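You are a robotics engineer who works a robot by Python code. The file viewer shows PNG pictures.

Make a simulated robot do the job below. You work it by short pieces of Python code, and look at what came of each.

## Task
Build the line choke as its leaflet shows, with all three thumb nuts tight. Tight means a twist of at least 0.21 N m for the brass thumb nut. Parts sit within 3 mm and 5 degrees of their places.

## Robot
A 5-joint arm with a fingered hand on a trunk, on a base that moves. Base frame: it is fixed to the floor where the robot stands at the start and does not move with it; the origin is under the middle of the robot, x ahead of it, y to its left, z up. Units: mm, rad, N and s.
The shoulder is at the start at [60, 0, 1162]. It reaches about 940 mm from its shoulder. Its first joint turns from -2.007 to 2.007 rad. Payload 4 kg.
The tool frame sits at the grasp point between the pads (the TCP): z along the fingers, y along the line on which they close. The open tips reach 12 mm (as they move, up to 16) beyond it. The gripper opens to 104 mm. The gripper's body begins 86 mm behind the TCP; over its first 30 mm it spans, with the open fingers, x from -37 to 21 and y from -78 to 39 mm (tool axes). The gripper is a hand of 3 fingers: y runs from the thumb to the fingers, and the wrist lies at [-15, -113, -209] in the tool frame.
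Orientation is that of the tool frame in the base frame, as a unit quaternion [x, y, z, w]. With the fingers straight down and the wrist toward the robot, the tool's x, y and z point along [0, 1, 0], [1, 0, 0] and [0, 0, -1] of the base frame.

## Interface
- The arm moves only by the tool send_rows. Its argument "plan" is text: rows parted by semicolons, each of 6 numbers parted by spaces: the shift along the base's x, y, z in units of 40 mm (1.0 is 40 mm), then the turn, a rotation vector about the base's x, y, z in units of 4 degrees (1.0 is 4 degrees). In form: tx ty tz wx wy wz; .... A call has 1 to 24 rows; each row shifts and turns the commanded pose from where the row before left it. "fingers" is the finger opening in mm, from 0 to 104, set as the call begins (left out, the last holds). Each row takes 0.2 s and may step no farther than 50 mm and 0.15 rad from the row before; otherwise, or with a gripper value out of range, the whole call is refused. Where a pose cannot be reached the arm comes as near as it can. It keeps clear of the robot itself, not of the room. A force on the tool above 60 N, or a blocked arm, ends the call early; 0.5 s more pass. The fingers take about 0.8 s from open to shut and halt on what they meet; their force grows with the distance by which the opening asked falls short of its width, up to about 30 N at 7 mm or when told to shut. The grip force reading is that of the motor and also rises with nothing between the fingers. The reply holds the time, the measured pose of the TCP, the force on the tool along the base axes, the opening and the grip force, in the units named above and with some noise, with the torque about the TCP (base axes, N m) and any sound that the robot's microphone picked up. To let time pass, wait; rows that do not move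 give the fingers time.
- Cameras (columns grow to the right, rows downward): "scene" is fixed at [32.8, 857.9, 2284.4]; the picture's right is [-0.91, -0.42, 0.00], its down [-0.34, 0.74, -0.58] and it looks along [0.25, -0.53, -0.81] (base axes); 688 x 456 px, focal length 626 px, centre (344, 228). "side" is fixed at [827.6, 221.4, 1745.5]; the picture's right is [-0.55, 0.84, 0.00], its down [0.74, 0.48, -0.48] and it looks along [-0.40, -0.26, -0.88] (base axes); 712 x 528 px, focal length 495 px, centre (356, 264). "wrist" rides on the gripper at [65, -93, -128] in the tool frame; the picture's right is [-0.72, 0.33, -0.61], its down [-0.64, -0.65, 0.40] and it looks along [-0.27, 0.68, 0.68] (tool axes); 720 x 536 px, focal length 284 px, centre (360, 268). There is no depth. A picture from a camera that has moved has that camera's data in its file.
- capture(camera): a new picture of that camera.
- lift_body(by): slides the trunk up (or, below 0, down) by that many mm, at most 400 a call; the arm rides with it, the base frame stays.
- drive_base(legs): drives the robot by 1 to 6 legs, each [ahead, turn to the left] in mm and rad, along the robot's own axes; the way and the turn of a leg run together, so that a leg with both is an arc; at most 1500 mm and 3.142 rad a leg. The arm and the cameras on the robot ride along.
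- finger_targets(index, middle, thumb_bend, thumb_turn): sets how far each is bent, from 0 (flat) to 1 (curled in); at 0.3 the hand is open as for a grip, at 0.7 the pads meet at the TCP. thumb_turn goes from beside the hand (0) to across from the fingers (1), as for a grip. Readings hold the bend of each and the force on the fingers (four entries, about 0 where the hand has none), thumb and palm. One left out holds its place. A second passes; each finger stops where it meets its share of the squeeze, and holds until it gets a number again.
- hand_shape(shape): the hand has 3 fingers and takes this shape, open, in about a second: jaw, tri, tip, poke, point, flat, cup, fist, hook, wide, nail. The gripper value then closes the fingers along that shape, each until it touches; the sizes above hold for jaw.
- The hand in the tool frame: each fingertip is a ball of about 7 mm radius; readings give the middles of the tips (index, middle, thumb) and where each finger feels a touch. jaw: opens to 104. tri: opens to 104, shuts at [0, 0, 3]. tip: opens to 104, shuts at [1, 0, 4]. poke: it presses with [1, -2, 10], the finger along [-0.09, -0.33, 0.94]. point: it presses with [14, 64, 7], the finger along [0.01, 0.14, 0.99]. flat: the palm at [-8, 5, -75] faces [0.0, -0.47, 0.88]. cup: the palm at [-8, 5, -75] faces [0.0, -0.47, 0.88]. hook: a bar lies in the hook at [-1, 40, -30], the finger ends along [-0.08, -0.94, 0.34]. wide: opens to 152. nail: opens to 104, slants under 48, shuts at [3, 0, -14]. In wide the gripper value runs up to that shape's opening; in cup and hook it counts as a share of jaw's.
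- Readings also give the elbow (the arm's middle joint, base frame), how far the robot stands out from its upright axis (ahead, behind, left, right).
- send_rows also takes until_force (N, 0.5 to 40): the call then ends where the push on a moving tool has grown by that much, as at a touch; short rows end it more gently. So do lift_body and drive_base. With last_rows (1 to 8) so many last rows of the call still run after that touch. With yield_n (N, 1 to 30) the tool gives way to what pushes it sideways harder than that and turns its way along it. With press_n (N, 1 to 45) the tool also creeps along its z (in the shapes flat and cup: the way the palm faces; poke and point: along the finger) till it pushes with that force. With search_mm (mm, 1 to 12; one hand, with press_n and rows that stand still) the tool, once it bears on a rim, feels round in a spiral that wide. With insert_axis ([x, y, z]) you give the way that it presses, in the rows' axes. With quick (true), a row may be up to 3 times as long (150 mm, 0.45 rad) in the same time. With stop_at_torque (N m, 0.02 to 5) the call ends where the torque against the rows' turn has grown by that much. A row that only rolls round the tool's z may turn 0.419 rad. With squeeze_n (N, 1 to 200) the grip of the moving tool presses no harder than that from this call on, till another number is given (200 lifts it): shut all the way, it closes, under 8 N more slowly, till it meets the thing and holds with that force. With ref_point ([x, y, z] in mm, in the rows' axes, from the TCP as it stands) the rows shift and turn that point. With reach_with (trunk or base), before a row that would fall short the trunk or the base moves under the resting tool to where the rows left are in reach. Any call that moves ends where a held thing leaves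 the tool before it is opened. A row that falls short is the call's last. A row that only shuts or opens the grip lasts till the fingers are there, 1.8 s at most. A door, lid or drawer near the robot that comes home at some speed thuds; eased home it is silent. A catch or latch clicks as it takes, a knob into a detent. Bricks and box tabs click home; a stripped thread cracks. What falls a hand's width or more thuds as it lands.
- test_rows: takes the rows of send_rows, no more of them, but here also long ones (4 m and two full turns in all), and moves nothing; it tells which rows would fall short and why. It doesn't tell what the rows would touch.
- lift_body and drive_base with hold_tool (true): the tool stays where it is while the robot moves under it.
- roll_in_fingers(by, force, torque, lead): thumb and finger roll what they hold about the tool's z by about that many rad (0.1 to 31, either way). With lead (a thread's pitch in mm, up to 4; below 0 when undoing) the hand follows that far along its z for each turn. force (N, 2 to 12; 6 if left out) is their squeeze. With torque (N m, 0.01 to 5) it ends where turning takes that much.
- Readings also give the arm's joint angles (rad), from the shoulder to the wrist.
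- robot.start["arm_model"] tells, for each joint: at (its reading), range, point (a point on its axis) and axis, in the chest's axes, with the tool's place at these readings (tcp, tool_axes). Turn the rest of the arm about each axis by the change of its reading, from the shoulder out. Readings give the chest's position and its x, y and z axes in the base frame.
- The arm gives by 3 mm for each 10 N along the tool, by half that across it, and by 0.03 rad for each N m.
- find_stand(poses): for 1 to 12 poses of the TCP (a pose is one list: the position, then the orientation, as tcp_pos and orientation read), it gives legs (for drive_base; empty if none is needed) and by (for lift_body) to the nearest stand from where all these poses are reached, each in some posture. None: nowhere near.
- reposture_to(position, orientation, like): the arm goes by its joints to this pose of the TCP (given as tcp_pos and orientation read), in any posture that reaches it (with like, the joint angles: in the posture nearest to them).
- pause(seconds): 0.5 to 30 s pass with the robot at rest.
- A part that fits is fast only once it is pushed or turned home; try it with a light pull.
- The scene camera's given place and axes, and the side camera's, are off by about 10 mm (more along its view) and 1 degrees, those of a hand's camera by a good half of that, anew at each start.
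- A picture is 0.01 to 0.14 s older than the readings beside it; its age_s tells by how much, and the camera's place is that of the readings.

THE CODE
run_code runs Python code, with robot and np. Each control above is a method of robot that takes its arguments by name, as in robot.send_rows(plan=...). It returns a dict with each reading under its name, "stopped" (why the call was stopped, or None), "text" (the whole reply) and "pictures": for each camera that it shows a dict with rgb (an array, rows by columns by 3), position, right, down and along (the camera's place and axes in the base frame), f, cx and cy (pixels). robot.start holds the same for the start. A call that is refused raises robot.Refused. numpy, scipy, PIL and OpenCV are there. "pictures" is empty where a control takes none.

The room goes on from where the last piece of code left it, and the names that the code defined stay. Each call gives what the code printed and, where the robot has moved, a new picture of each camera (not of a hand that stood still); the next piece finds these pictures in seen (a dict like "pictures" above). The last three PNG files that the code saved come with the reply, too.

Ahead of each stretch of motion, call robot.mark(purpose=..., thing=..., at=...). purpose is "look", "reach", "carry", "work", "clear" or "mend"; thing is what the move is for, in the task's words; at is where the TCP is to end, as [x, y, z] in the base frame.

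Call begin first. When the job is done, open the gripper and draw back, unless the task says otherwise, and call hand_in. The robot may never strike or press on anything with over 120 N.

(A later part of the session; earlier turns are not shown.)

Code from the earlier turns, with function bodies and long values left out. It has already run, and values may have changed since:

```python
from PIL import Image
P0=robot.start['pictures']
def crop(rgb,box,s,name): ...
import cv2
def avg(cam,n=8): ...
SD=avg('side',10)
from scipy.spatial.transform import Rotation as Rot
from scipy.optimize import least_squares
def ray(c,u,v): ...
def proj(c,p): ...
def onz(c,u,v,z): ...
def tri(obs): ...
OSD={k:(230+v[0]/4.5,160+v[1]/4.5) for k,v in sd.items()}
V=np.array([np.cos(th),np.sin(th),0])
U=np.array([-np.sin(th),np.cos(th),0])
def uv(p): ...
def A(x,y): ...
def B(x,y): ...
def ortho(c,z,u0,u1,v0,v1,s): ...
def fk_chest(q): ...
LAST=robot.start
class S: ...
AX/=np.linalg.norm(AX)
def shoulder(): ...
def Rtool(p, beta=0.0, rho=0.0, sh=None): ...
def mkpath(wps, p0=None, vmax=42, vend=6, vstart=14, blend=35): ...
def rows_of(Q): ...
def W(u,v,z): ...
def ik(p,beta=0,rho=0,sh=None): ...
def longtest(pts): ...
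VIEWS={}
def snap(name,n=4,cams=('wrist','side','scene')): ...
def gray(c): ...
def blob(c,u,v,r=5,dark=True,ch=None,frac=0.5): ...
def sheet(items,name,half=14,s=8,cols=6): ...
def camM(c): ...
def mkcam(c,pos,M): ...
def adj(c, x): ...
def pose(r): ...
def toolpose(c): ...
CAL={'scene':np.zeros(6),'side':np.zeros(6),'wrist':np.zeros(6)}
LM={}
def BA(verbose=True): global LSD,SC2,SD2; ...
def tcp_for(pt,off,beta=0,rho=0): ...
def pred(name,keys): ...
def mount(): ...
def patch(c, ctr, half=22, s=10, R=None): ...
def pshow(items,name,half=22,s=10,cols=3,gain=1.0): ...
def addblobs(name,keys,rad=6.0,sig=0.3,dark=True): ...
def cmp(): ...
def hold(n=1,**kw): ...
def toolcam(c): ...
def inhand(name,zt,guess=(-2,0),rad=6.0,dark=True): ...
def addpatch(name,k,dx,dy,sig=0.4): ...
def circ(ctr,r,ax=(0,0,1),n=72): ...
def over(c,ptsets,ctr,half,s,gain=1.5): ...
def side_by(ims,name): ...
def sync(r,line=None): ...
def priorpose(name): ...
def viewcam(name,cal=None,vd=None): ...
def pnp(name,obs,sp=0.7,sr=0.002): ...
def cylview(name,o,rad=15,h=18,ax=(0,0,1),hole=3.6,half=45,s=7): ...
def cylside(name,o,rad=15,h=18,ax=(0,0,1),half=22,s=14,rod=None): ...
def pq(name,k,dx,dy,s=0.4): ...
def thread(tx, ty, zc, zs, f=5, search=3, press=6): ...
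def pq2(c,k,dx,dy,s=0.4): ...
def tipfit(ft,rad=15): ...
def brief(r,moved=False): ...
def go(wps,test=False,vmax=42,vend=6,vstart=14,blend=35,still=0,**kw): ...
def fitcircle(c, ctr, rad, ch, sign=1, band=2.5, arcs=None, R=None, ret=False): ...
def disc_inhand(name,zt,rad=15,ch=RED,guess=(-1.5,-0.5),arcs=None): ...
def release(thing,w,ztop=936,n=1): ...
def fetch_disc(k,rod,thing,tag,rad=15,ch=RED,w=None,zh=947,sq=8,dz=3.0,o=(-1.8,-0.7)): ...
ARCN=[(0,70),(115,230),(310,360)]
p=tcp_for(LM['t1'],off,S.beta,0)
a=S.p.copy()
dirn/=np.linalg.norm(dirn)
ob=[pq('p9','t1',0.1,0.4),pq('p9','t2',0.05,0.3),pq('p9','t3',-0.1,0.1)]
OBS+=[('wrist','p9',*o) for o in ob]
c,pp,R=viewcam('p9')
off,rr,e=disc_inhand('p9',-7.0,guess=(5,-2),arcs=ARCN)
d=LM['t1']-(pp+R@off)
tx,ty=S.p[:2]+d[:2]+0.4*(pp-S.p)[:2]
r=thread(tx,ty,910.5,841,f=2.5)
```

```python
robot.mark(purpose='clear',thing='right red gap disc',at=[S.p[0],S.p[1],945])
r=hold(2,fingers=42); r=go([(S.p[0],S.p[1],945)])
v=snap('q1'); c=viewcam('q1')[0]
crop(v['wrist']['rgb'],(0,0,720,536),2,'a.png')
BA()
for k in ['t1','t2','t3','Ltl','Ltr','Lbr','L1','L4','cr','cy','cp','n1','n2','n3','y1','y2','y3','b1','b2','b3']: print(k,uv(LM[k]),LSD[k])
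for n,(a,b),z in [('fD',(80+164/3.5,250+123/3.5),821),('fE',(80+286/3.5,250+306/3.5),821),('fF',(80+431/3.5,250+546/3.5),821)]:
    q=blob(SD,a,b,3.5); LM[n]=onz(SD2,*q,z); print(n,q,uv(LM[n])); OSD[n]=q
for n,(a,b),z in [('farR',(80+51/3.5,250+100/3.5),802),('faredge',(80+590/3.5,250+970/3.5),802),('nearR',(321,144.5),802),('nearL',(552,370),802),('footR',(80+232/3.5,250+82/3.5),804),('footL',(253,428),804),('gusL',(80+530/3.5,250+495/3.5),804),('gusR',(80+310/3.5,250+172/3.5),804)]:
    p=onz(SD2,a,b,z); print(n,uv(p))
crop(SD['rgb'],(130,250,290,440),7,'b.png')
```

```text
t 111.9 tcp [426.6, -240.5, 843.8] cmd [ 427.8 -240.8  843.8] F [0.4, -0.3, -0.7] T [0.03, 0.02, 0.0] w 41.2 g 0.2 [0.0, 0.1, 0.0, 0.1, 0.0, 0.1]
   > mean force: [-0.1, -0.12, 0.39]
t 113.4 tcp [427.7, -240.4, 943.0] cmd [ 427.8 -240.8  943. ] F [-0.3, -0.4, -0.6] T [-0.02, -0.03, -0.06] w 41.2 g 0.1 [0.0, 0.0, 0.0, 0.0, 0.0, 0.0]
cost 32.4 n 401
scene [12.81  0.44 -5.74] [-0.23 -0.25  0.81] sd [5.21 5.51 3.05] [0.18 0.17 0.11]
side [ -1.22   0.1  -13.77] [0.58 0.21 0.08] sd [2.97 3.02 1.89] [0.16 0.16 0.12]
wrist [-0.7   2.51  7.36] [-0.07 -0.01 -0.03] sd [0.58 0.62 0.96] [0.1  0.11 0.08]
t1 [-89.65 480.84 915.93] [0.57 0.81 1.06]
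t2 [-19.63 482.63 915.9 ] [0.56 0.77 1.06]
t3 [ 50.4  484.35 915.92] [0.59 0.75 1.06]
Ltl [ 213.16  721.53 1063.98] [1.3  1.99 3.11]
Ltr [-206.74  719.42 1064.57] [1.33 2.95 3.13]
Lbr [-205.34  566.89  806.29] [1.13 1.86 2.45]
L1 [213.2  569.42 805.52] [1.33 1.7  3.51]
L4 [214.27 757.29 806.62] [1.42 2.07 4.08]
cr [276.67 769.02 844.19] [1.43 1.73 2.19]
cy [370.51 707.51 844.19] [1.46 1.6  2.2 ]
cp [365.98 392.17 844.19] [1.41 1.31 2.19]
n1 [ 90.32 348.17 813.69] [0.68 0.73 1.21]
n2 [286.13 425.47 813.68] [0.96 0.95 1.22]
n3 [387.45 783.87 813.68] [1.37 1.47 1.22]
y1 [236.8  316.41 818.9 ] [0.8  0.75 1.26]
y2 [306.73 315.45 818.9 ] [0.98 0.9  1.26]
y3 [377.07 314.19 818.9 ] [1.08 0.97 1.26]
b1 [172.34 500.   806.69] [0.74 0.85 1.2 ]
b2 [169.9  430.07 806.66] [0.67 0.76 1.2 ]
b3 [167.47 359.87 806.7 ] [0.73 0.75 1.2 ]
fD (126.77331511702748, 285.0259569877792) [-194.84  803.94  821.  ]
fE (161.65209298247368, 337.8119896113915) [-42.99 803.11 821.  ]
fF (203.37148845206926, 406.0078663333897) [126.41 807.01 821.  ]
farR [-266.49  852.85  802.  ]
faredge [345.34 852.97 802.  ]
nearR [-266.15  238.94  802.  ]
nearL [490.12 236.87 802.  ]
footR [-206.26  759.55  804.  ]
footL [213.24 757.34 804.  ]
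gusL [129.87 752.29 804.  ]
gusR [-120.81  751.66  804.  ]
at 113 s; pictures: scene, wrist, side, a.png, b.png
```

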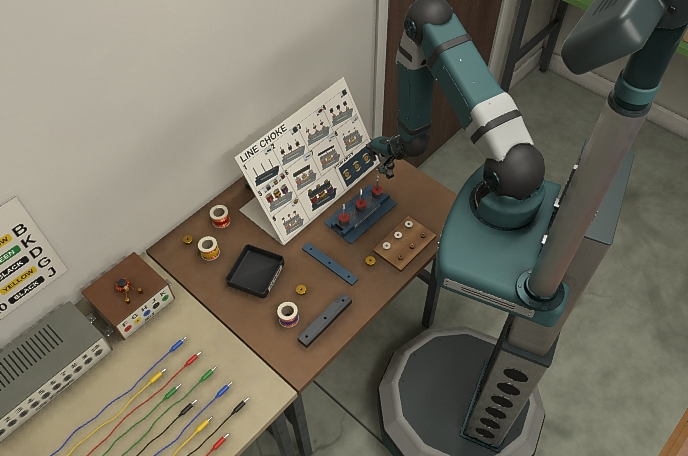

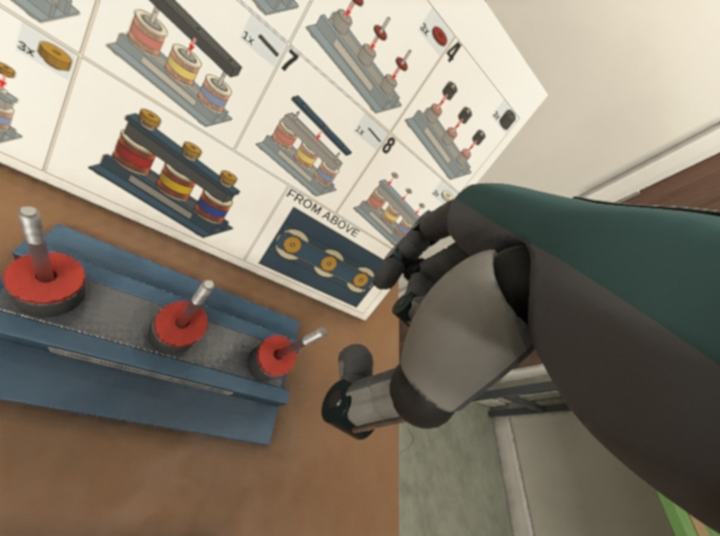

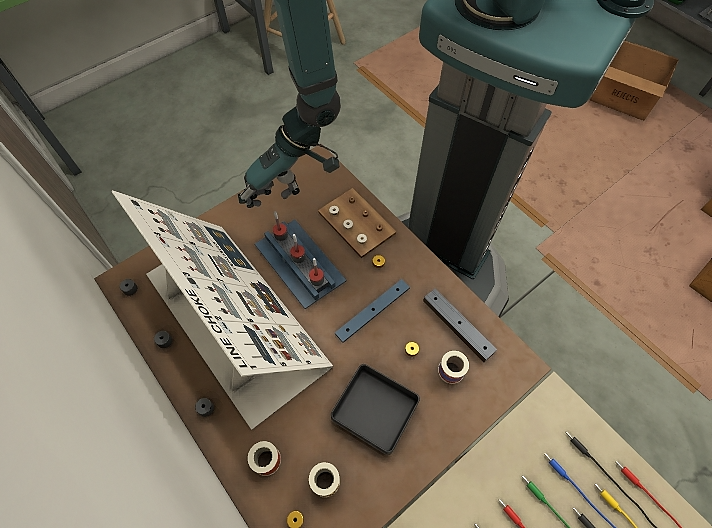

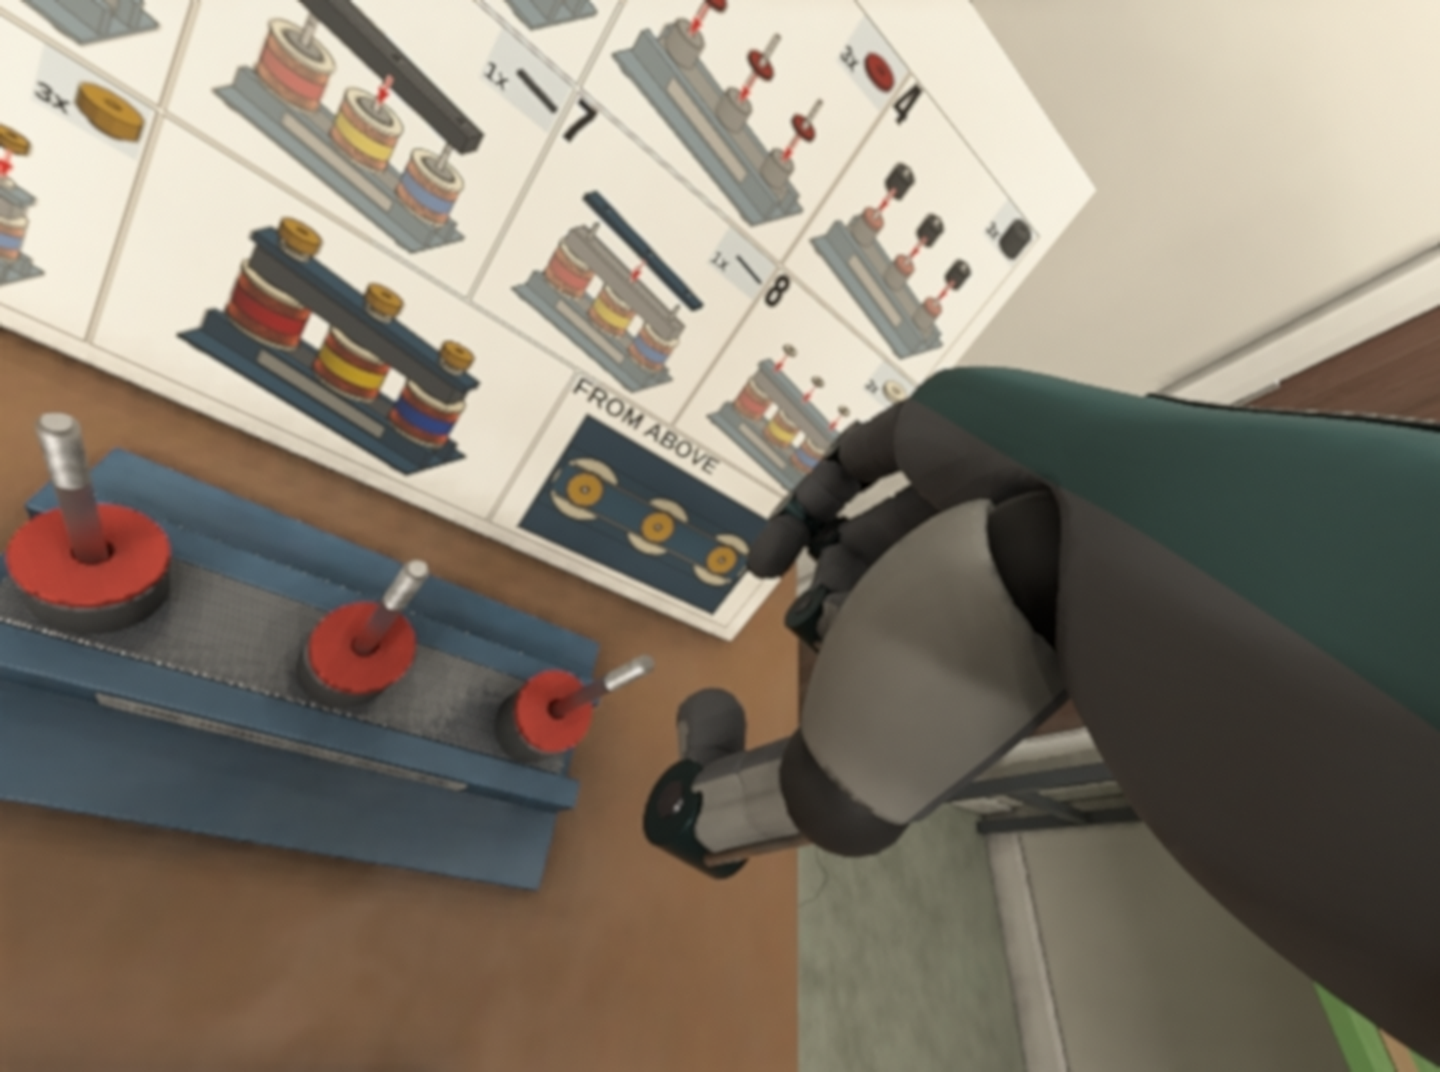

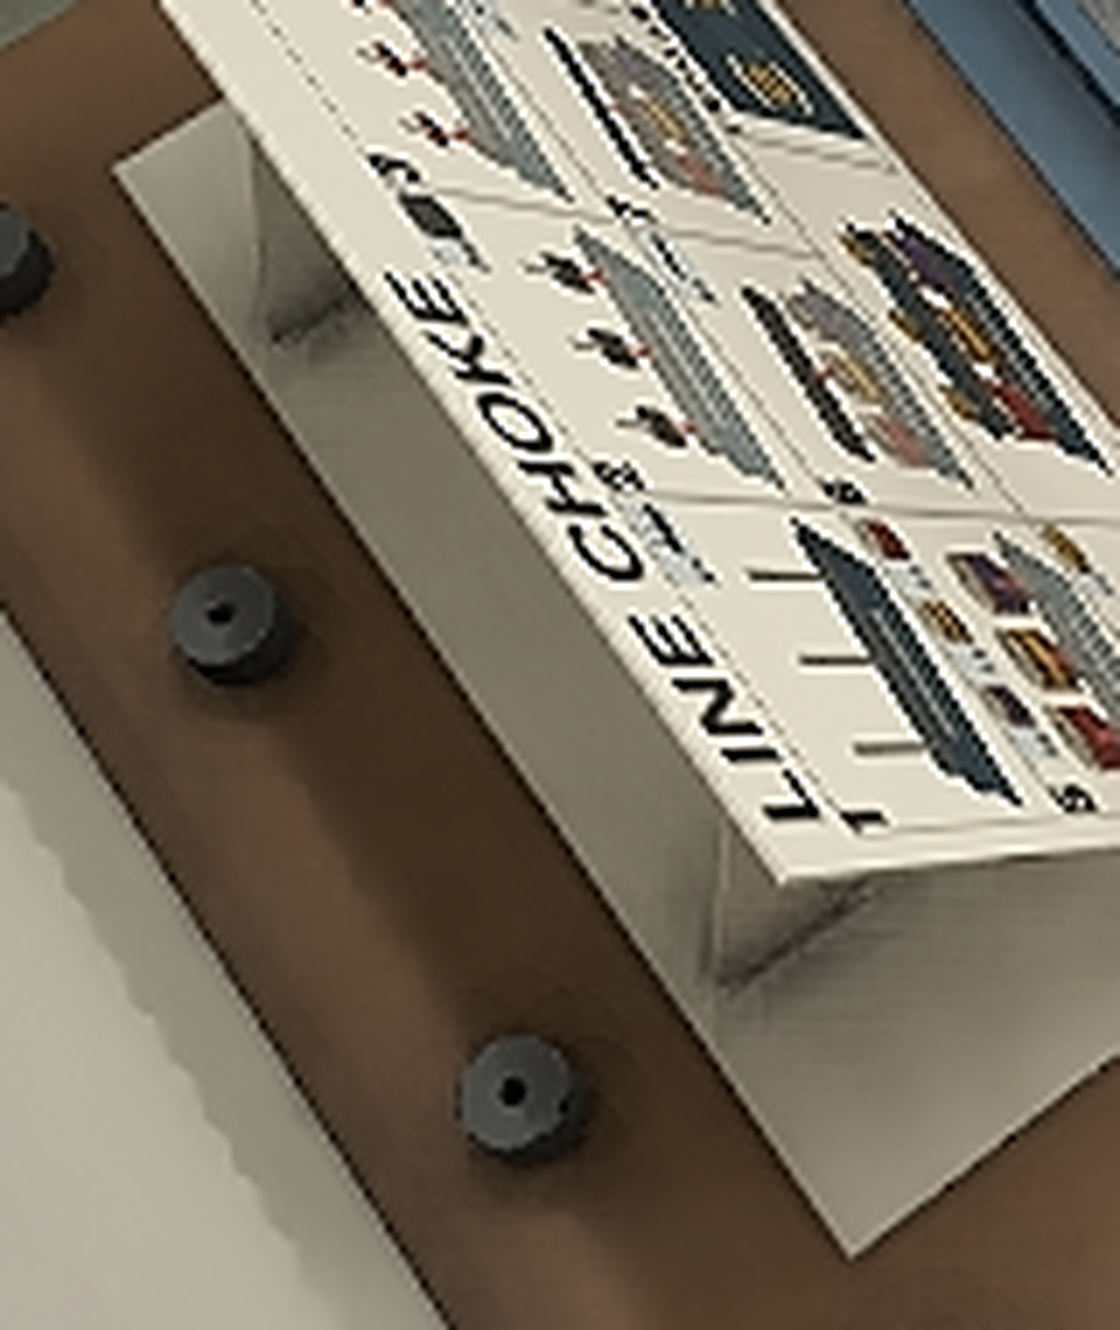

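```python
def onplane(c,a,b,n,d):
    o,dd=ray(c,a,b); return o+dd*(d-o@n)/(dd@n)
for u0,pts in [(129.9,[(718,985),(727,820),(722,900)]),(-120.8,[(270,345),(245,130),(258,240)])]:
    print([uv(onplane(SD2,130+a/7,250+b/7,U,u0)).round(1).tolist() for a,b in pts])
# camera cube centre in tool frame
o=[]
for n,cam,(a,b) in [('h1','side',(225+685/7,895/7)),('h2','side',(230+600/6,100+390/6)),('h2','scene',(340+468/7,130+388/7)),('m1','scene',(370+53.6,190+45.5))]:
    c,pp,R=viewcam(n); cc=adj(VIEWS[n][cam],CAL[cam]); o.append((mkcam(cc,R.T@(cc['position']-pp),R.T@camM(cc)),a,b))
print(tri(o))
for n,c,(a,b),z in [('door1',SC2,A(355,500),0),('door2',SC2,A(535,343),0),('frame2',SC2,A(548,343),0),('door1',SD2,B(375,835),0),('frame2',SD2,B(235,610),0),('gleg1',SD2,B(250,558),0),('tlegL',SC2,(303,456),0)]:
    print(n,uv(onz(c,a,b,z)))
print('leg',uv(onz(adj(VIEWS['m1']['scene'],CAL['scene']),427,327,0)))
crop(P0['wrist']['rgb'],(0,180,240,400),5,'a.png')
crop(VIEWS['m1']['wrist']['rgb'],(380,0,720,260),3.5,'b.png')
crop(VIEWS['m1']['scene']['rgb'],(280,220,520,456),4,'c.png')
```

```text
[[129.9, 749.9, 803.5], [129.9, 723.0, 899.4], [129.9, 735.6, 855.2]]
[[-120.8, 751.8, 803.5], [-120.8, 722.1, 905.6], [-120.8, 736.7, 855.4]]
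(array([  67.84, -104.61, -145.86]), [array([0.19, 0.12]), array([-0.11, -0.21]), array([ 0.5 , -0.03]), array([-0.6 ,  0.07])])
door1 [-868.1   858.19    0.  ]
door2 [-1351.31   852.17     0.  ]
frame2 [-1366.13   835.69     0.  ]
door1 [-904.48  855.64    0.  ]
frame2 [-1355.16   847.13    -0.  ]
gleg1 [-1428.79   793.04     0.  ]
tlegL [470.91 309.6    0.  ]
leg [-225.78  298.46    0.  ]
at 113 s; pictures: a.png, b.png, c.png
```

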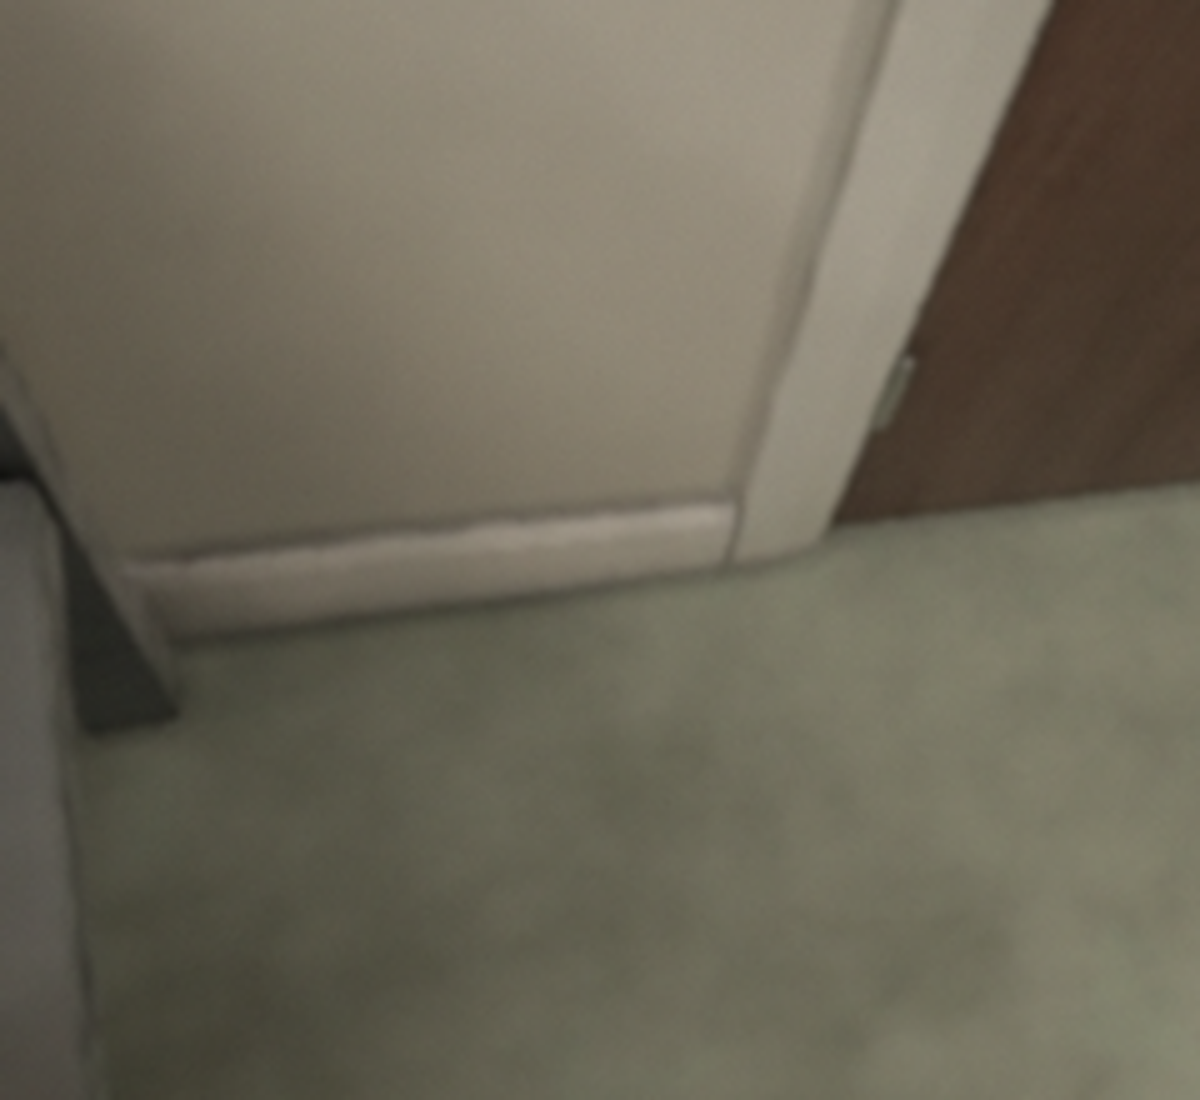

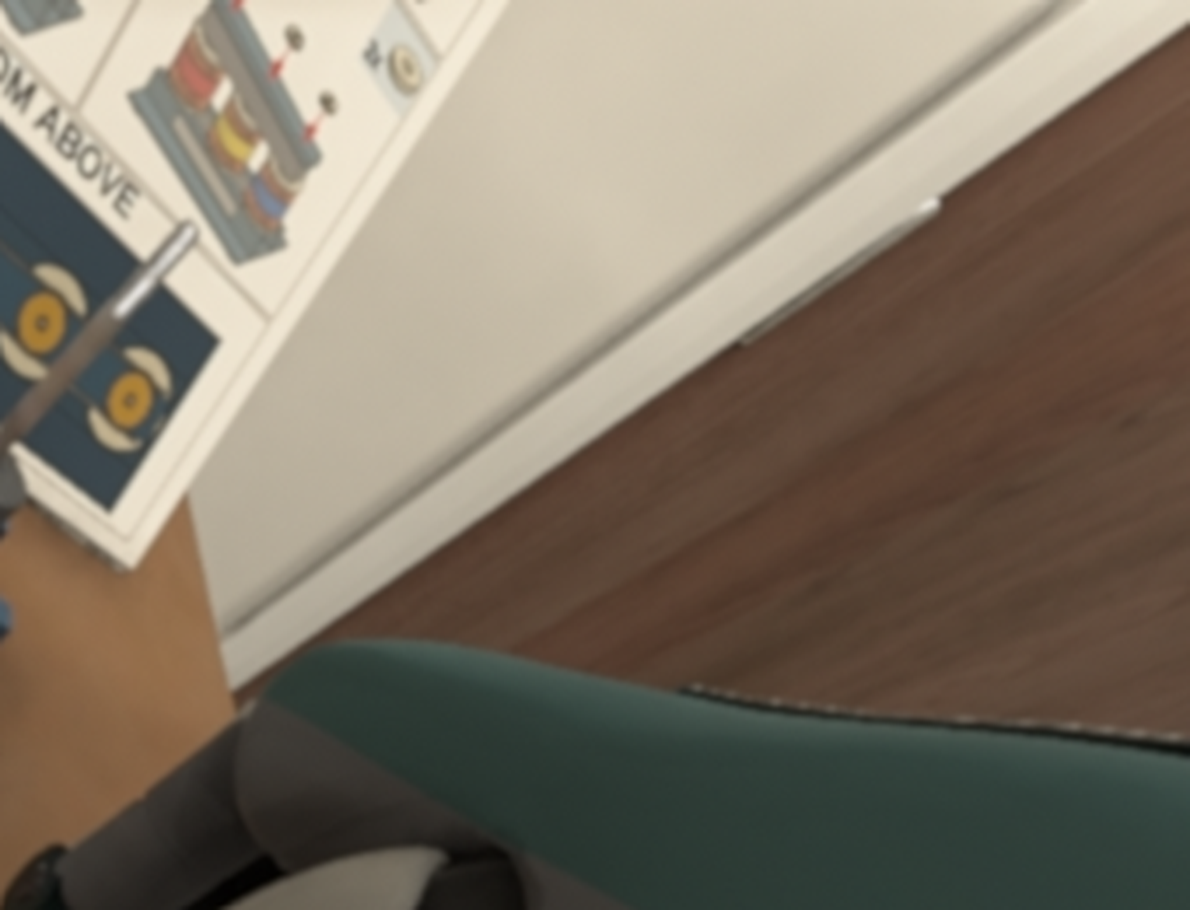

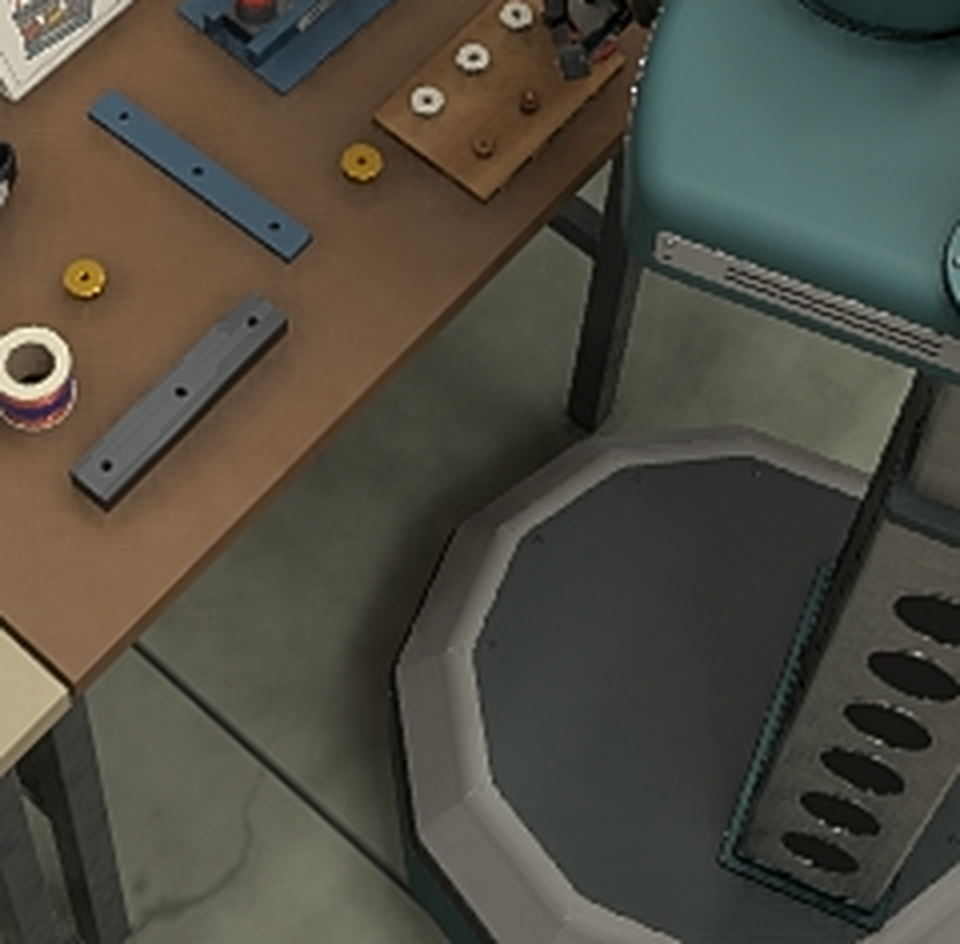

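```python
cw=adj(P0['wrist'],CAL['wrist'])
print([uv(onz(cw,a/5,180+b/5,0)).round().tolist() for a,b in [(200,643),(720,570),(820,548),(840,527),(1190,484),(180,717),(90,737)]])
def seg(a,b,r0,r1=None,step=8):
    a,b=np.array(a,float),np.array(b,float); r1=r0 if r1 is None else r1; n=int(np.linalg.norm(b-a)/step)+2; t=np.linspace(0,1,n)[:,None]
    return np.c_[a+t*(b-a),r0+t*(r1-r0)]
WT=np.array([-15.1,-113.5,-209.2])
def chain(*pts): return np.vstack([seg(a[:3],b[:3],a[3],b[3]) for a,b in zip(pts[:-1],pts[1:])])
HP={'fing':np.vstack([chain((6,30,4,7),(8,38,-18,8),(10,43,-42,9),(10,25,-80,12)),chain((-11,30,4,7),(-14,38,-18,8),(-19,43,-42,9),(-22,25,-82,12)),chain((0,-30,3,7.5),(3,-40,-20,9),(5,-42,-50,12),(5,-45,-95,18))]),
 'palm':np.vstack([seg((-22,22,-95),(-25,-50,-140),16,20),seg((6,22,-95),(0,-50,-140),16,20)]),
 'roll':seg(WT+AX*50,WT+AX*85,36),'wrist':np.array([[*WT,42]]),'cam':np.vstack([[68,-104,-144,19],seg((15,-70,-150),(68,-104,-144),7)])}
def body(p,b,rho,sh=None):
    R=Rtool(p,b,rho,sh); k=ik(p,b,rho,sh)
    if k is None: return None,None
    o={n:np.c_[p+P[:,:3]@R.T,P[:,3]] for n,P in HP.items()}; o['fore']=seg(k['w'],k['e'],42,48,step=12); return o,k
def dseg2(P,a,b):
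    a,b=np.array(a,float),np.array(b,float); t=np.clip((P-a)@(b-a)/((b-a)@(b-a)),0,1); return np.linalg.norm(P-(a+t[:,None]*(b-a)),axis=1)
WALL=864
def obst(P):
    u,v,z,r=P[:,:3]@U,P[:,:3]@V,P[:,2],P[:,3]; vz=np.c_[v,z]
    d={'leaf':np.hypot(dseg2(vz,(569,805),(721,1064)),np.maximum(0,np.maximum(-207-u,u-214)))-r-1.5,'wall':WALL-v-r}
    ins=(v<751-0.29*(z-804))&(v>569+0.587*(z-805))&(z>804)
    d2=np.where(ins,0,np.minimum(dseg2(vz,(751,804),(690,1013)),dseg2(vz,(569,805),(690,1013))))
    d['gus']=np.hypot(d2,np.minimum(abs(u-129.9),abs(u+120.8)))-r-1.5
    d['frame']=np.hypot(np.maximum(0,843-v),np.maximum(0,np.maximum(u+490,-580-u)))-r
    return d
def clear(p,b,rho,sh=None):
    o,k=body(p,b,rho,sh)
    if o is None: return [(-99,'reach')]
    out=[(round(float(x.min()),1),n+'-'+m) for n,P in o.items() for m,x in obst(P).items()]
    return sorted(out)[:3]
for k in ['fF','fE','fD']:
  for zs in (1200,1360):
    sh=W(-530,600,zs)
    for b in (0,0.1,0.17):
      for rho in (-0.2,0,0.2):
        p=tcp_for(LM[k],[-2,-1,-3],0,0)*0+LM[k]+[0,0,-3]
        if zs==1200 or k=='fF': print(k,zs,b,rho,clear(p,b,rho,sh),round((ik(p,b,rho,sh) or {'D':0})['D']))
```

```text
[[-263.0, 837.0, 0.0], [-499.0, 839.0, 0.0], [-557.0, 845.0, 0.0], [-572.0, 859.0, 0.0], [-821.0, 859.0, 0.0], [-253.0, 796.0, 0.0], [-221.0, 793.0, 0.0]]
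fF 1200 0 -0.2 [(1.5, 'fore-leaf'), (23.4, 'cam-leaf'), (25.0, 'wrist-leaf')] 602
fF 1200 0 0 [(5.7, 'fore-leaf'), (13.1, 'palm-wall'), (16.1, 'fing-wall')] 600
fF 1200 0 0.2 [(0.9, 'palm-wall'), (4.9, 'fing-wall'), (9.1, 'fore-leaf')] 598
fF 1200 0.1 -0.2 [(9.0, 'fore-leaf'), (21.7, 'cam-leaf'), (24.1, 'palm-wall')] 620
fF 1200 0.1 0 [(10.1, 'palm-wall'), (13.2, 'fore-leaf'), (13.5, 'fing-wall')] 618
fF 1200 0.1 0.2 [(-2.1, 'palm-wall'), (2.3, 'fing-wall'), (16.6, 'fore-leaf')] 615
fF 1200 0.17 -0.2 [(13.7, 'fore-leaf'), (21.2, 'cam-leaf'), (22.1, 'palm-wall')] 633
fF 1200 0.17 0 [(8.0, 'palm-wall'), (11.8, 'fing-wall'), (18.1, 'fore-leaf')] 631
fF 1200 0.17 0.2 [(-4.1, 'palm-wall'), (0.6, 'fing-wall'), (13.9, 'roll-wall')] 628
fF 1360 0 -0.2 [(2.0, 'fore-leaf'), (23.4, 'cam-leaf'), (25.0, 'wrist-leaf')] 665
fF 1360 0 0 [(6.2, 'fore-leaf'), (13.1, 'palm-wall'), (16.1, 'fing-wall')] 664
fF 1360 0 0.2 [(0.9, 'palm-wall'), (4.9, 'fing-wall'), (9.6, 'fore-leaf')] 662
fF 1360 0.1 -0.2 [(8.6, 'fore-leaf'), (21.7, 'cam-leaf'), (24.1, 'palm-wall')] 679
fF 1360 0.1 0 [(10.1, 'palm-wall'), (13.0, 'fore-leaf'), (13.5, 'fing-wall')] 678
fF 1360 0.1 0.2 [(-2.1, 'palm-wall'), (2.3, 'fing-wall'), (16.5, 'fore-leaf')] 676
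fF 1360 0.17 -0.2 [(11.9, 'fore-leaf'), (21.2, 'cam-leaf'), (22.1, 'palm-wall')] 690
fF 1360 0.17 0 [(8.0, 'palm-wall'), (11.8, 'fing-wall'), (16.5, 'fore-leaf')] 689
fF 1360 0.17 0.2 [(-4.1, 'palm-wall'), (0.6, 'fing-wall'), (13.9, 'roll-wall')] 686
fE 1200 0 -0.2 [(-19.8, 'cam-gus'), (-4.6, 'fore-leaf'), (13.0, 'wrist-leaf')] 450
fE 1200 0 0 [(-9.5, 'cam-gus'), (-0.6, 'fore-leaf'), (11.6, 'cam-leaf')] 449
fE 1200 0 0.2 [(0.7, 'cam-gus'), (2.5, 'fore-leaf'), (4.6, 'palm-wall')] 446
fE 1200 0.1 -0.2 [(-8.2, 'cam-gus'), (4.3, 'fore-leaf'), (12.7, 'cam-leaf')] 466
fE 1200 0.1 0 [(4.2, 'cam-gus'), (8.7, 'fore-leaf'), (11.9, 'palm-wall')] 465
fE 1200 0.1 0.2 [(0.7, 'palm-wall'), (5.0, 'fing-wall'), (12.0, 'fore-leaf')] 462
fE 1200 0.17 -0.2 [(1.6, 'cam-gus'), (10.8, 'fore-leaf'), (12.9, 'cam-leaf')] 479
fE 1200 0.17 0 [(9.3, 'palm-wall'), (12.9, 'cam-leaf'), (13.0, 'fing-wall')] 477
fE 1200 0.17 0.2 [(-1.9, 'palm-wall'), (2.8, 'fing-wall'), (15.3, 'cam-leaf')] 475
fD 1200 0 -0.2 [(21.2, 'fing-wall'), (25.4, 'palm-wall'), (34.2, 'cam-leaf')] 329
fD 1200 0 0 [(11.5, 'fing-wall'), (13.6, 'palm-wall'), (24.0, 'cam-leaf')] 328
fD 1200 0 0.2 [(3.8, 'fing-wall'), (4.2, 'palm-wall'), (17.7, 'cam-leaf')] 326
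fD 1200 0.1 -0.2 [(18.9, 'fing-wall'), (20.2, 'palm-wall'), (24.6, 'cam-leaf')] 343
fD 1200 0.1 0 [(8.4, 'palm-wall'), (9.3, 'fing-wall'), (16.0, 'cam-leaf')] 341
fD 1200 0.1 0.2 [(-0.9, 'palm-wall'), (1.7, 'fing-wall'), (12.8, 'cam-leaf')] 339
fD 1200 0.17 -0.2 [(16.8, 'palm-wall'), (17.6, 'fing-wall'), (18.7, 'cam-leaf')] 354
fD 1200 0.17 0 [(4.9, 'palm-wall'), (7.9, 'fing-wall'), (12.5, 'cam-leaf')] 352
fD 1200 0.17 0.2 [(-4.4, 'palm-wall'), (0.0, 'fing-wall'), (12.9, 'cam-leaf')] 350
at 113 s; pictures: none, as the robot has not moved
```

```python
def drawmodel(name,cam,box,s,beta=0,rho=0):
    c=adj(VIEWS[name][cam],CAL[cam]); _,pp,R=viewcam(name); o,k=body(pp,beta,rho)
    im=Image.fromarray(np.clip(255*(np.clip(c['rgb'],0,255)/255)**.7,0,255).astype(np.uint8)).crop(box); im=im.resize((int(im.width*s),int(im.height*s)),Image.BICUBIC)
    m=np.zeros((im.height,im.width),np.uint8)
    for P in o.values():
        for x in P:
            for ax in [x[:3]-c['position']]:
                cv2.fillConvexPoly(m,((proj(c,circ(x[:3],x[3],ax,24))-box[:2])*s).astype(np.int32),255)
    a=np.array(im); a[cv2.Canny(m,50,150)>0]=(0,255,0); return Image.fromarray(a)
side_by([drawmodel('h2','side',(240,0,370,210),5),drawmodel('h6','side',(280,0,470,240),4.3)],'a.png')
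side_by([drawmodel('p5','scene',(320,10,440,220),5),drawmodel('p5','side',(270,0,410,280),3.7)],'b.png')
```

```text
Traceback (most recent call last):
  File "code50", line 12, in <module>
    side_by([drawmodel('p5','scene',(320,10,440,220),5),drawmodel('p5','side',(270,0,410,280),3.7)],'b.png')
             ~~~~~~~~~^^^^^^^^^^^^^^^^^^^^^^^^^^^^^^^^^
  File "code50", line 3, in drawmodel
    c=adj(VIEWS[name][cam],CAL[cam]); _,pp,R=viewcam(name); o,k=body(pp,beta,rho)
          ~~~~~~~~~~~^^^^^
KeyError: 'scene'
at 113 s; pictures: a.png
```

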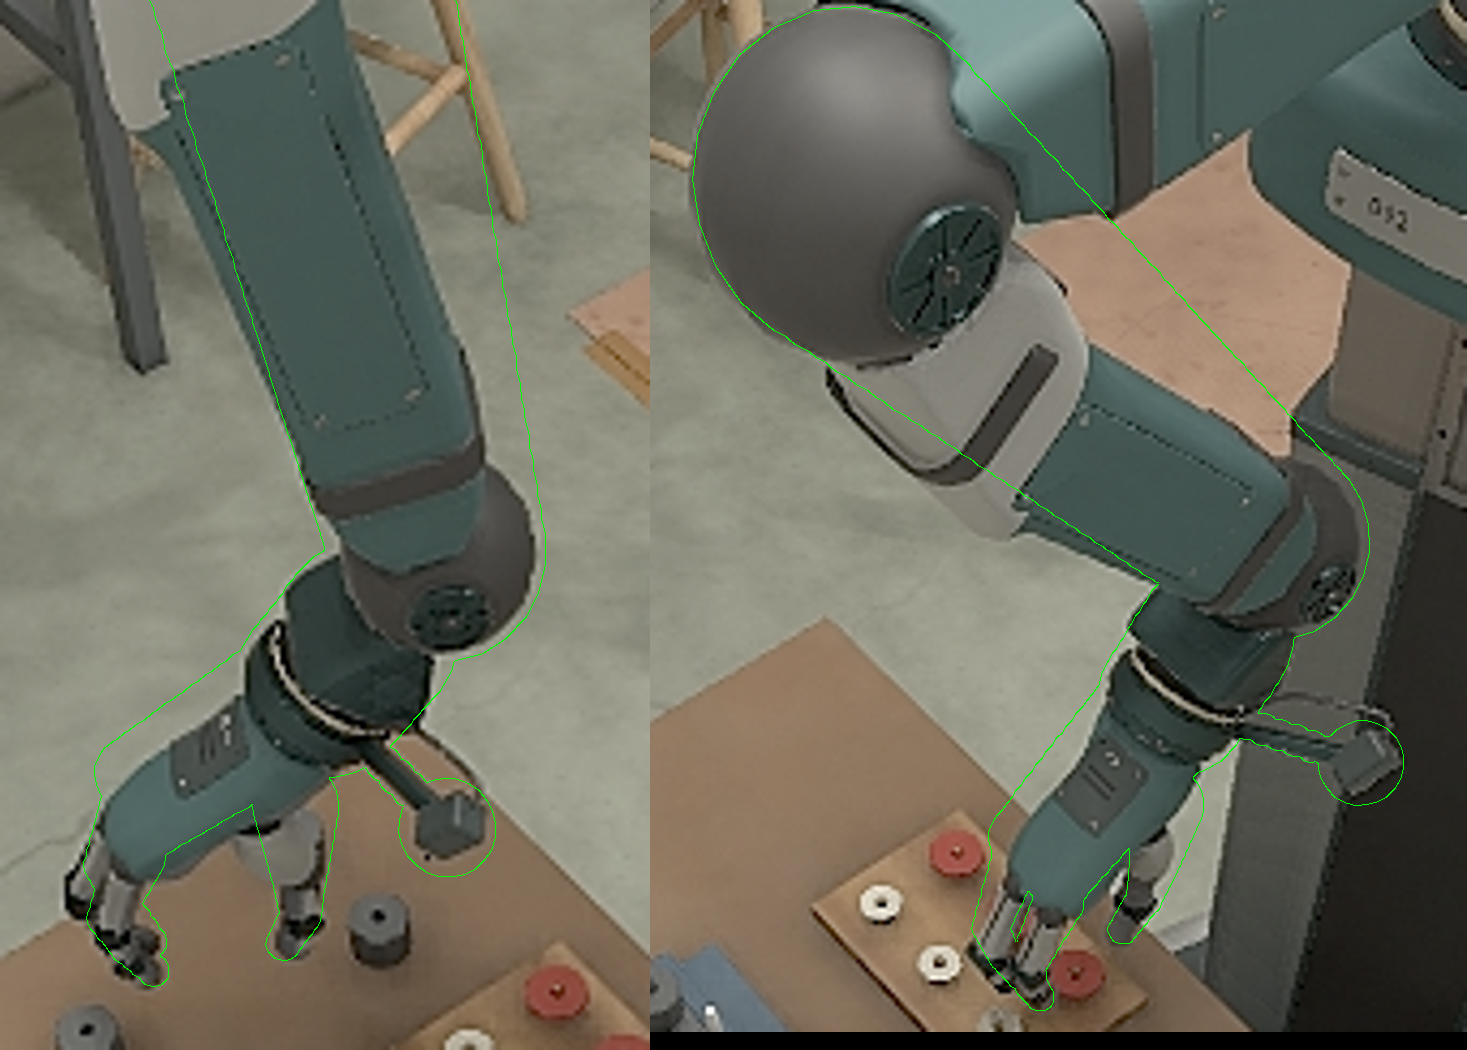

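```python
WALL=858
HP['palm']=np.vstack([seg((-22,20,-88),(-24,-50,-135),14,17),seg((8,20,-85),(2,-50,-130),14,18)])
HP['cam']=np.vstack([[68,-104,-145,16],seg((15,-70,-150),(68,-104,-144),6)])
HP['wrist']=np.array([[*WT,40]]); HP['roll']=seg(WT+AX*50,WT+AX*80,34)
HP['fing']=np.vstack([chain((6,30,4,7),(8,39,-18,8),(10,45,-42,9),(10,25,-80,11)),chain((-11,30,4,7),(-15,39,-18,8),(-19,46,-42,9),(-21,25,-82,11)),chain((0,-30,3,7.5),(3,-40,-20,9),(5,-38,-50,12),(5,-35,-95,18))])
def body(p,b,rho,sh=None):
    R=Rtool(p,b,rho,sh); k=ik(p,b,rho,sh)
    if k is None: return None,None
    o={n:np.c_[p+P[:,:3]@R.T,P[:,3]] for n,P in HP.items()}
    d=k['e']-k['w']; n=np.cross(d,[0,0,1]); n/=np.linalg.norm(n); d2=Rot.from_rotvec(n*0.15).apply(d)
    o['fore']=seg(k['w'],k['w']+d2*0.8,39,44,step=12); return o,k
def mincl(p,b,rho,sh): return clear(p,b,rho,sh)[0][0]
res=[]
for su,sv in [(-530,598),(-570,598),(-610,600)]:
  for zs in (1150,1250,1359):
    sh=W(su,sv,zs)
    for b in (0.06,0.12,0.17):
      for rho in (-0.16,-0.08,0):
        g=[mincl(LM[k]+[0,0,-3],b,rho,sh) for k in ('fD','fE','fF')]
        if min(g)<0: continue
        path=[max(mincl(W(u,v_,z),b,rho,sh) for v_ in (800,805,810) for z in (842,)) for u in range(-180,130,30)]
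        res.append((min(g+path),su,zs,b,rho,g,min(path),round(ik(LM['fF'],b,rho,sh)['D']),round(ik(W(-260,790,850),b,rho,sh)['D'])))
for x in sorted(res,reverse=True)[:16]: print(x)
```

```text
(3.5, -610, 1150, 0.17, -0.08, [7.8, 8.7, 3.5], 3.6, 697, 331)
(3.1, -610, 1150, 0.17, 0, [3.6, 7.9, 5.9], 3.1, 696, 330)
(2.1, -570, 1250, 0.17, -0.08, [5.9, 10.9, 10.4], 2.1, 682, 337)
(2.1, -570, 1150, 0.17, -0.08, [5.9, 10.9, 10.4], 2.1, 660, 298)
(2.1, -610, 1150, 0.12, 0, [4.5, 5.8, 7.1], 2.1, 686, 320)
(1.7, -530, 1359, 0.17, -0.16, [8.0, 7.9, 15.1], 1.7, 689, 382)
(1.7, -530, 1250, 0.17, -0.16, [8.0, 7.9, 15.1], 1.7, 647, 310)
(1.7, -530, 1150, 0.17, -0.16, [8.0, 7.9, 15.1], 1.7, 623, 267)
(1.6, -570, 1250, 0.17, -0.16, [10.2, 5.4, 15.7], 1.6, 683, 338)
(1.6, -570, 1150, 0.17, -0.16, [10.2, 5.4, 15.7], 1.6, 660, 299)
(1.4, -570, 1250, 0.17, 0, [1.9, 7.2, 5.4], 1.4, 682, 337)
(1.4, -570, 1150, 0.17, 0, [1.9, 7.2, 5.4], 1.4, 659, 297)
(0.9, -570, 1250, 0.12, 0, [2.8, 8.1, 6.7], 0.9, 672, 329)
(0.9, -570, 1150, 0.12, 0, [2.8, 8.1, 6.7], 0.9, 648, 288)
(0.6, -530, 1359, 0.17, -0.08, [3.9, 11.2, 9.9], 0.6, 688, 381)
(0.6, -530, 1250, 0.17, -0.08, [3.9, 11.2, 9.9], 0.6, 646, 309)
at 113 s; pictures: none, as the robot has not moved
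```

```python
from scipy.optimize import minimize
sh=W(-560,598,1220)
for u in range(-240,140,30):
    print(u,'fixed',clear(W(u,803,842),0.17,-0.1,sh),end=' ')
    best=None
    for x0 in ([803,842,17,-10],[800,842,35,-30]):
        f=lambda x:-min(mincl(W(u,x[0],x[1]),x[2]/100,x[3]/100,sh),40)+0.02*abs(x[2]-17)+0.02*abs(x[3]+10)+0.02*abs(x[1]-842)+5*max(0,828-x[1])
        s=minimize(f,x0,method='Nelder-Mead',options=dict(maxfev=250,initial_simplex=np.array(x0)+np.r_[np.zeros((1,4)),np.diag([5,8,10,-12])]))
        if best is None or s.fun<best.fun: best=s
    x=best.x; print('\n     best',x.round(),clear(W(u,x[0],x[1]),x[2]/100,x[3]/100,sh))
```

```text
-240 fixed [(5.1, 'fing-wall'), (8.1, 'palm-wall'), (33.3, 'roll-wall')] 
     best [769. 842.  17. -10.] [(42.3, 'fing-wall'), (44.0, 'palm-wall'), (55.5, 'cam-leaf')]
-210 fixed [(6.7, 'fing-wall'), (9.1, 'palm-wall'), (23.6, 'cam-leaf')] 
     best [774. 842.   7. -10.] [(40.3, 'fing-wall'), (40.9, 'cam-leaf'), (43.9, 'palm-wall')]
-180 fixed [(2.8, 'cam-leaf'), (8.2, 'fing-wall'), (9.9, 'palm-wall')] 
     best [774. 843. -16. -10.] [(40.0, 'fing-gus'), (42.1, 'cam-leaf'), (45.6, 'fing-wall')]
-150 fixed [(0.1, 'cam-leaf'), (9.5, 'fing-wall'), (10.7, 'palm-wall')] 
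     best [813. 829.  43. -90.] [(27.2, 'fing-wall'), (27.2, 'roll-wall'), (27.2, 'wrist-leaf')]
-120 fixed [(1.2, 'cam-leaf'), (10.7, 'fing-wall'), (11.5, 'palm-wall')] 
     best [816. 829.  25. -58.] [(24.0, 'cam-leaf'), (24.0, 'fing-wall'), (24.0, 'fore-leaf')]
-90 fixed [(2.2, 'cam-leaf'), (2.9, 'cam-gus'), (11.8, 'fing-wall')] 
     best [809. 838.  50. -96.] [(28.1, 'cam-leaf'), (28.1, 'fing-wall'), (28.1, 'wrist-leaf')]
-60 fixed [(-0.9, 'cam-gus'), (3.2, 'cam-leaf'), (12.8, 'palm-wall')] 
     best [806. 828.  40. -41.] [(18.1, 'cam-gus'), (18.1, 'cam-leaf'), (18.1, 'roll-wall')]
-30 fixed [(4.1, 'cam-leaf'), (13.4, 'palm-wall'), (13.8, 'fing-wall')] 
     best [811. 828.  31. -52.] [(22.6, 'cam-gus'), (22.6, 'roll-wall'), (22.7, 'cam-leaf')]
0 fixed [(5.0, 'cam-leaf'), (13.9, 'palm-wall'), (14.7, 'fing-wall')] 
     best [809. 829.  41. -75.] [(27.5, 'cam-leaf'), (27.5, 'fore-leaf'), (27.5, 'roll-wall')]
30 fixed [(5.8, 'cam-leaf'), (14.4, 'palm-wall'), (15.5, 'fing-wall')] 
     best [811. 832.  41. -78.] [(27.5, 'fore-leaf'), (27.5, 'roll-wall'), (27.5, 'wrist-wall')]
60 fixed [(6.6, 'cam-leaf'), (14.9, 'palm-wall'), (16.2, 'fing-wall')] 
     best [812. 839.  37. -78.] [(27.9, 'cam-leaf'), (27.9, 'fore-leaf'), (27.9, 'roll-wall')]
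90 fixed [(7.3, 'cam-leaf'), (15.3, 'palm-wall'), (16.9, 'fing-wall')] 
     best [816. 842.  19. -59.] [(25.3, 'fore-leaf'), (25.3, 'roll-wall'), (25.8, 'wrist-leaf')]
120 fixed [(8.0, 'cam-leaf'), (15.7, 'palm-wall'), (17.5, 'fing-wall')] 
     best [814. 839.  16. -46.] [(23.6, 'cam-leaf'), (23.6, 'roll-wall'), (24.0, 'fore-leaf')]
at 113 s; pictures: none, as the robot has not moved
```

```python
def simdrive(x,y,h,legs,n=30):
    out=[]
    for d,t in legs:
        for i in range(n):
            x+=d/n*np.cos(h+t/n/2); y+=d/n*np.sin(h+t/n/2); h+=t/n; out.append((x,y,h))
    return np.array(out)
def rectd(P,u0,u1,v0,v1):
    u=P[:,0]*U[0]+P[:,1]*U[1]; v=P[:,0]*V[0]+P[:,1]*V[1]
    return np.hypot(np.maximum(0,np.maximum(u0-u,u-u1)),np.maximum(0,np.maximum(v0-v,v-v1)))
def checkdrive(legs,start=None,tcp_local=None):
    st=LAST['robot x, y, heading'] if start is None else start; P=simdrive(*st,legs)
    print('end',uv([P[-1,0],P[-1,1],0]),'head',np.degrees(P[-1,2]),'legR',rectd(P,-253,-205,272,815).min()-286,'legL',rectd(P,430,560,272,815).min()-286,'wall',rectd(P,-3000,3000,839,2000).min()-286)
    col=np.vstack([np.c_[P[:,0]+a*np.cos(P[:,2])-b*np.sin(P[:,2]),P[:,1]+a*np.sin(P[:,2])+b*np.cos(P[:,2])] for a in (-220,-40) for b in (-120,120)])
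    print(' column-table',rectd(col,-266,1500,237,853).min())
    if tcp_local is not None:
        a,b=tcp_local; T=np.c_[P[:,0]+a*np.cos(P[:,2])-b*np.sin(P[:,2]),P[:,1]+a*np.sin(P[:,2])+b*np.cos(P[:,2])]
        print(' tcp-leaflet',rectd(T,-207,214,569,760).min(),'tcp-wall',rectd(T,-3000,3000,839,2000).min(),'tcp-rods',rectd(T,-95,55,478,488).min(),'end',uv([*T[-1],0]))
    return P
hF=np.radians(11.9); goal=W(-590,545,0)[:2]; pre=goal-190*np.array([np.cos(hF),np.sin(hF)])
st=LAST['robot x, y, heading']; h1=np.radians(-108.1-14)
def f(x):
    P=simdrive(*st,[(0,h1-st[2]),(x[0],0),(x[1],hF-h1)]); return P[-1,:2]-pre
s=least_squares(f,[380,700]); legs=[[0,h1-st[2]],[s.x[0],0],[s.x[1],hF-h1]]; print(legs)
TL=(60+310*np.cos(np.radians(31)),310*np.sin(np.radians(31)))
checkdrive(legs+[[190,0]],tcp_local=TL);
go([(380,-60,950,0.05,0),(TL[0],TL[1],943,0.12,0)],test=True)
```

```text
[[0, np.float64(-2.132047016685076)], [np.float64(346.1842230573148), 0], [np.float64(739.8007735201984), np.float64(2.3387411976724013)]]
end [-590.  545.    0.] head 11.899999999999944 legR 28.86926312842553 legL 222.11114011230518 wall 7.999999999999545
 column-table 68.34510361113965
 tcp-leaflet 81.86789078678902 tcp-wall 91.74749349656861 tcp-rods 116.2696770073606 end [-288.87  747.25    0.  ]
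13 every row is in reach
fingertips at the last pose, as now bent (base frame): [[351.0, 174.0, 954.0], [331.0, 152.0, 992.0], [301.0, 147.0, 963.0]]
at 113 s; pictures: scene, wrist, side
```

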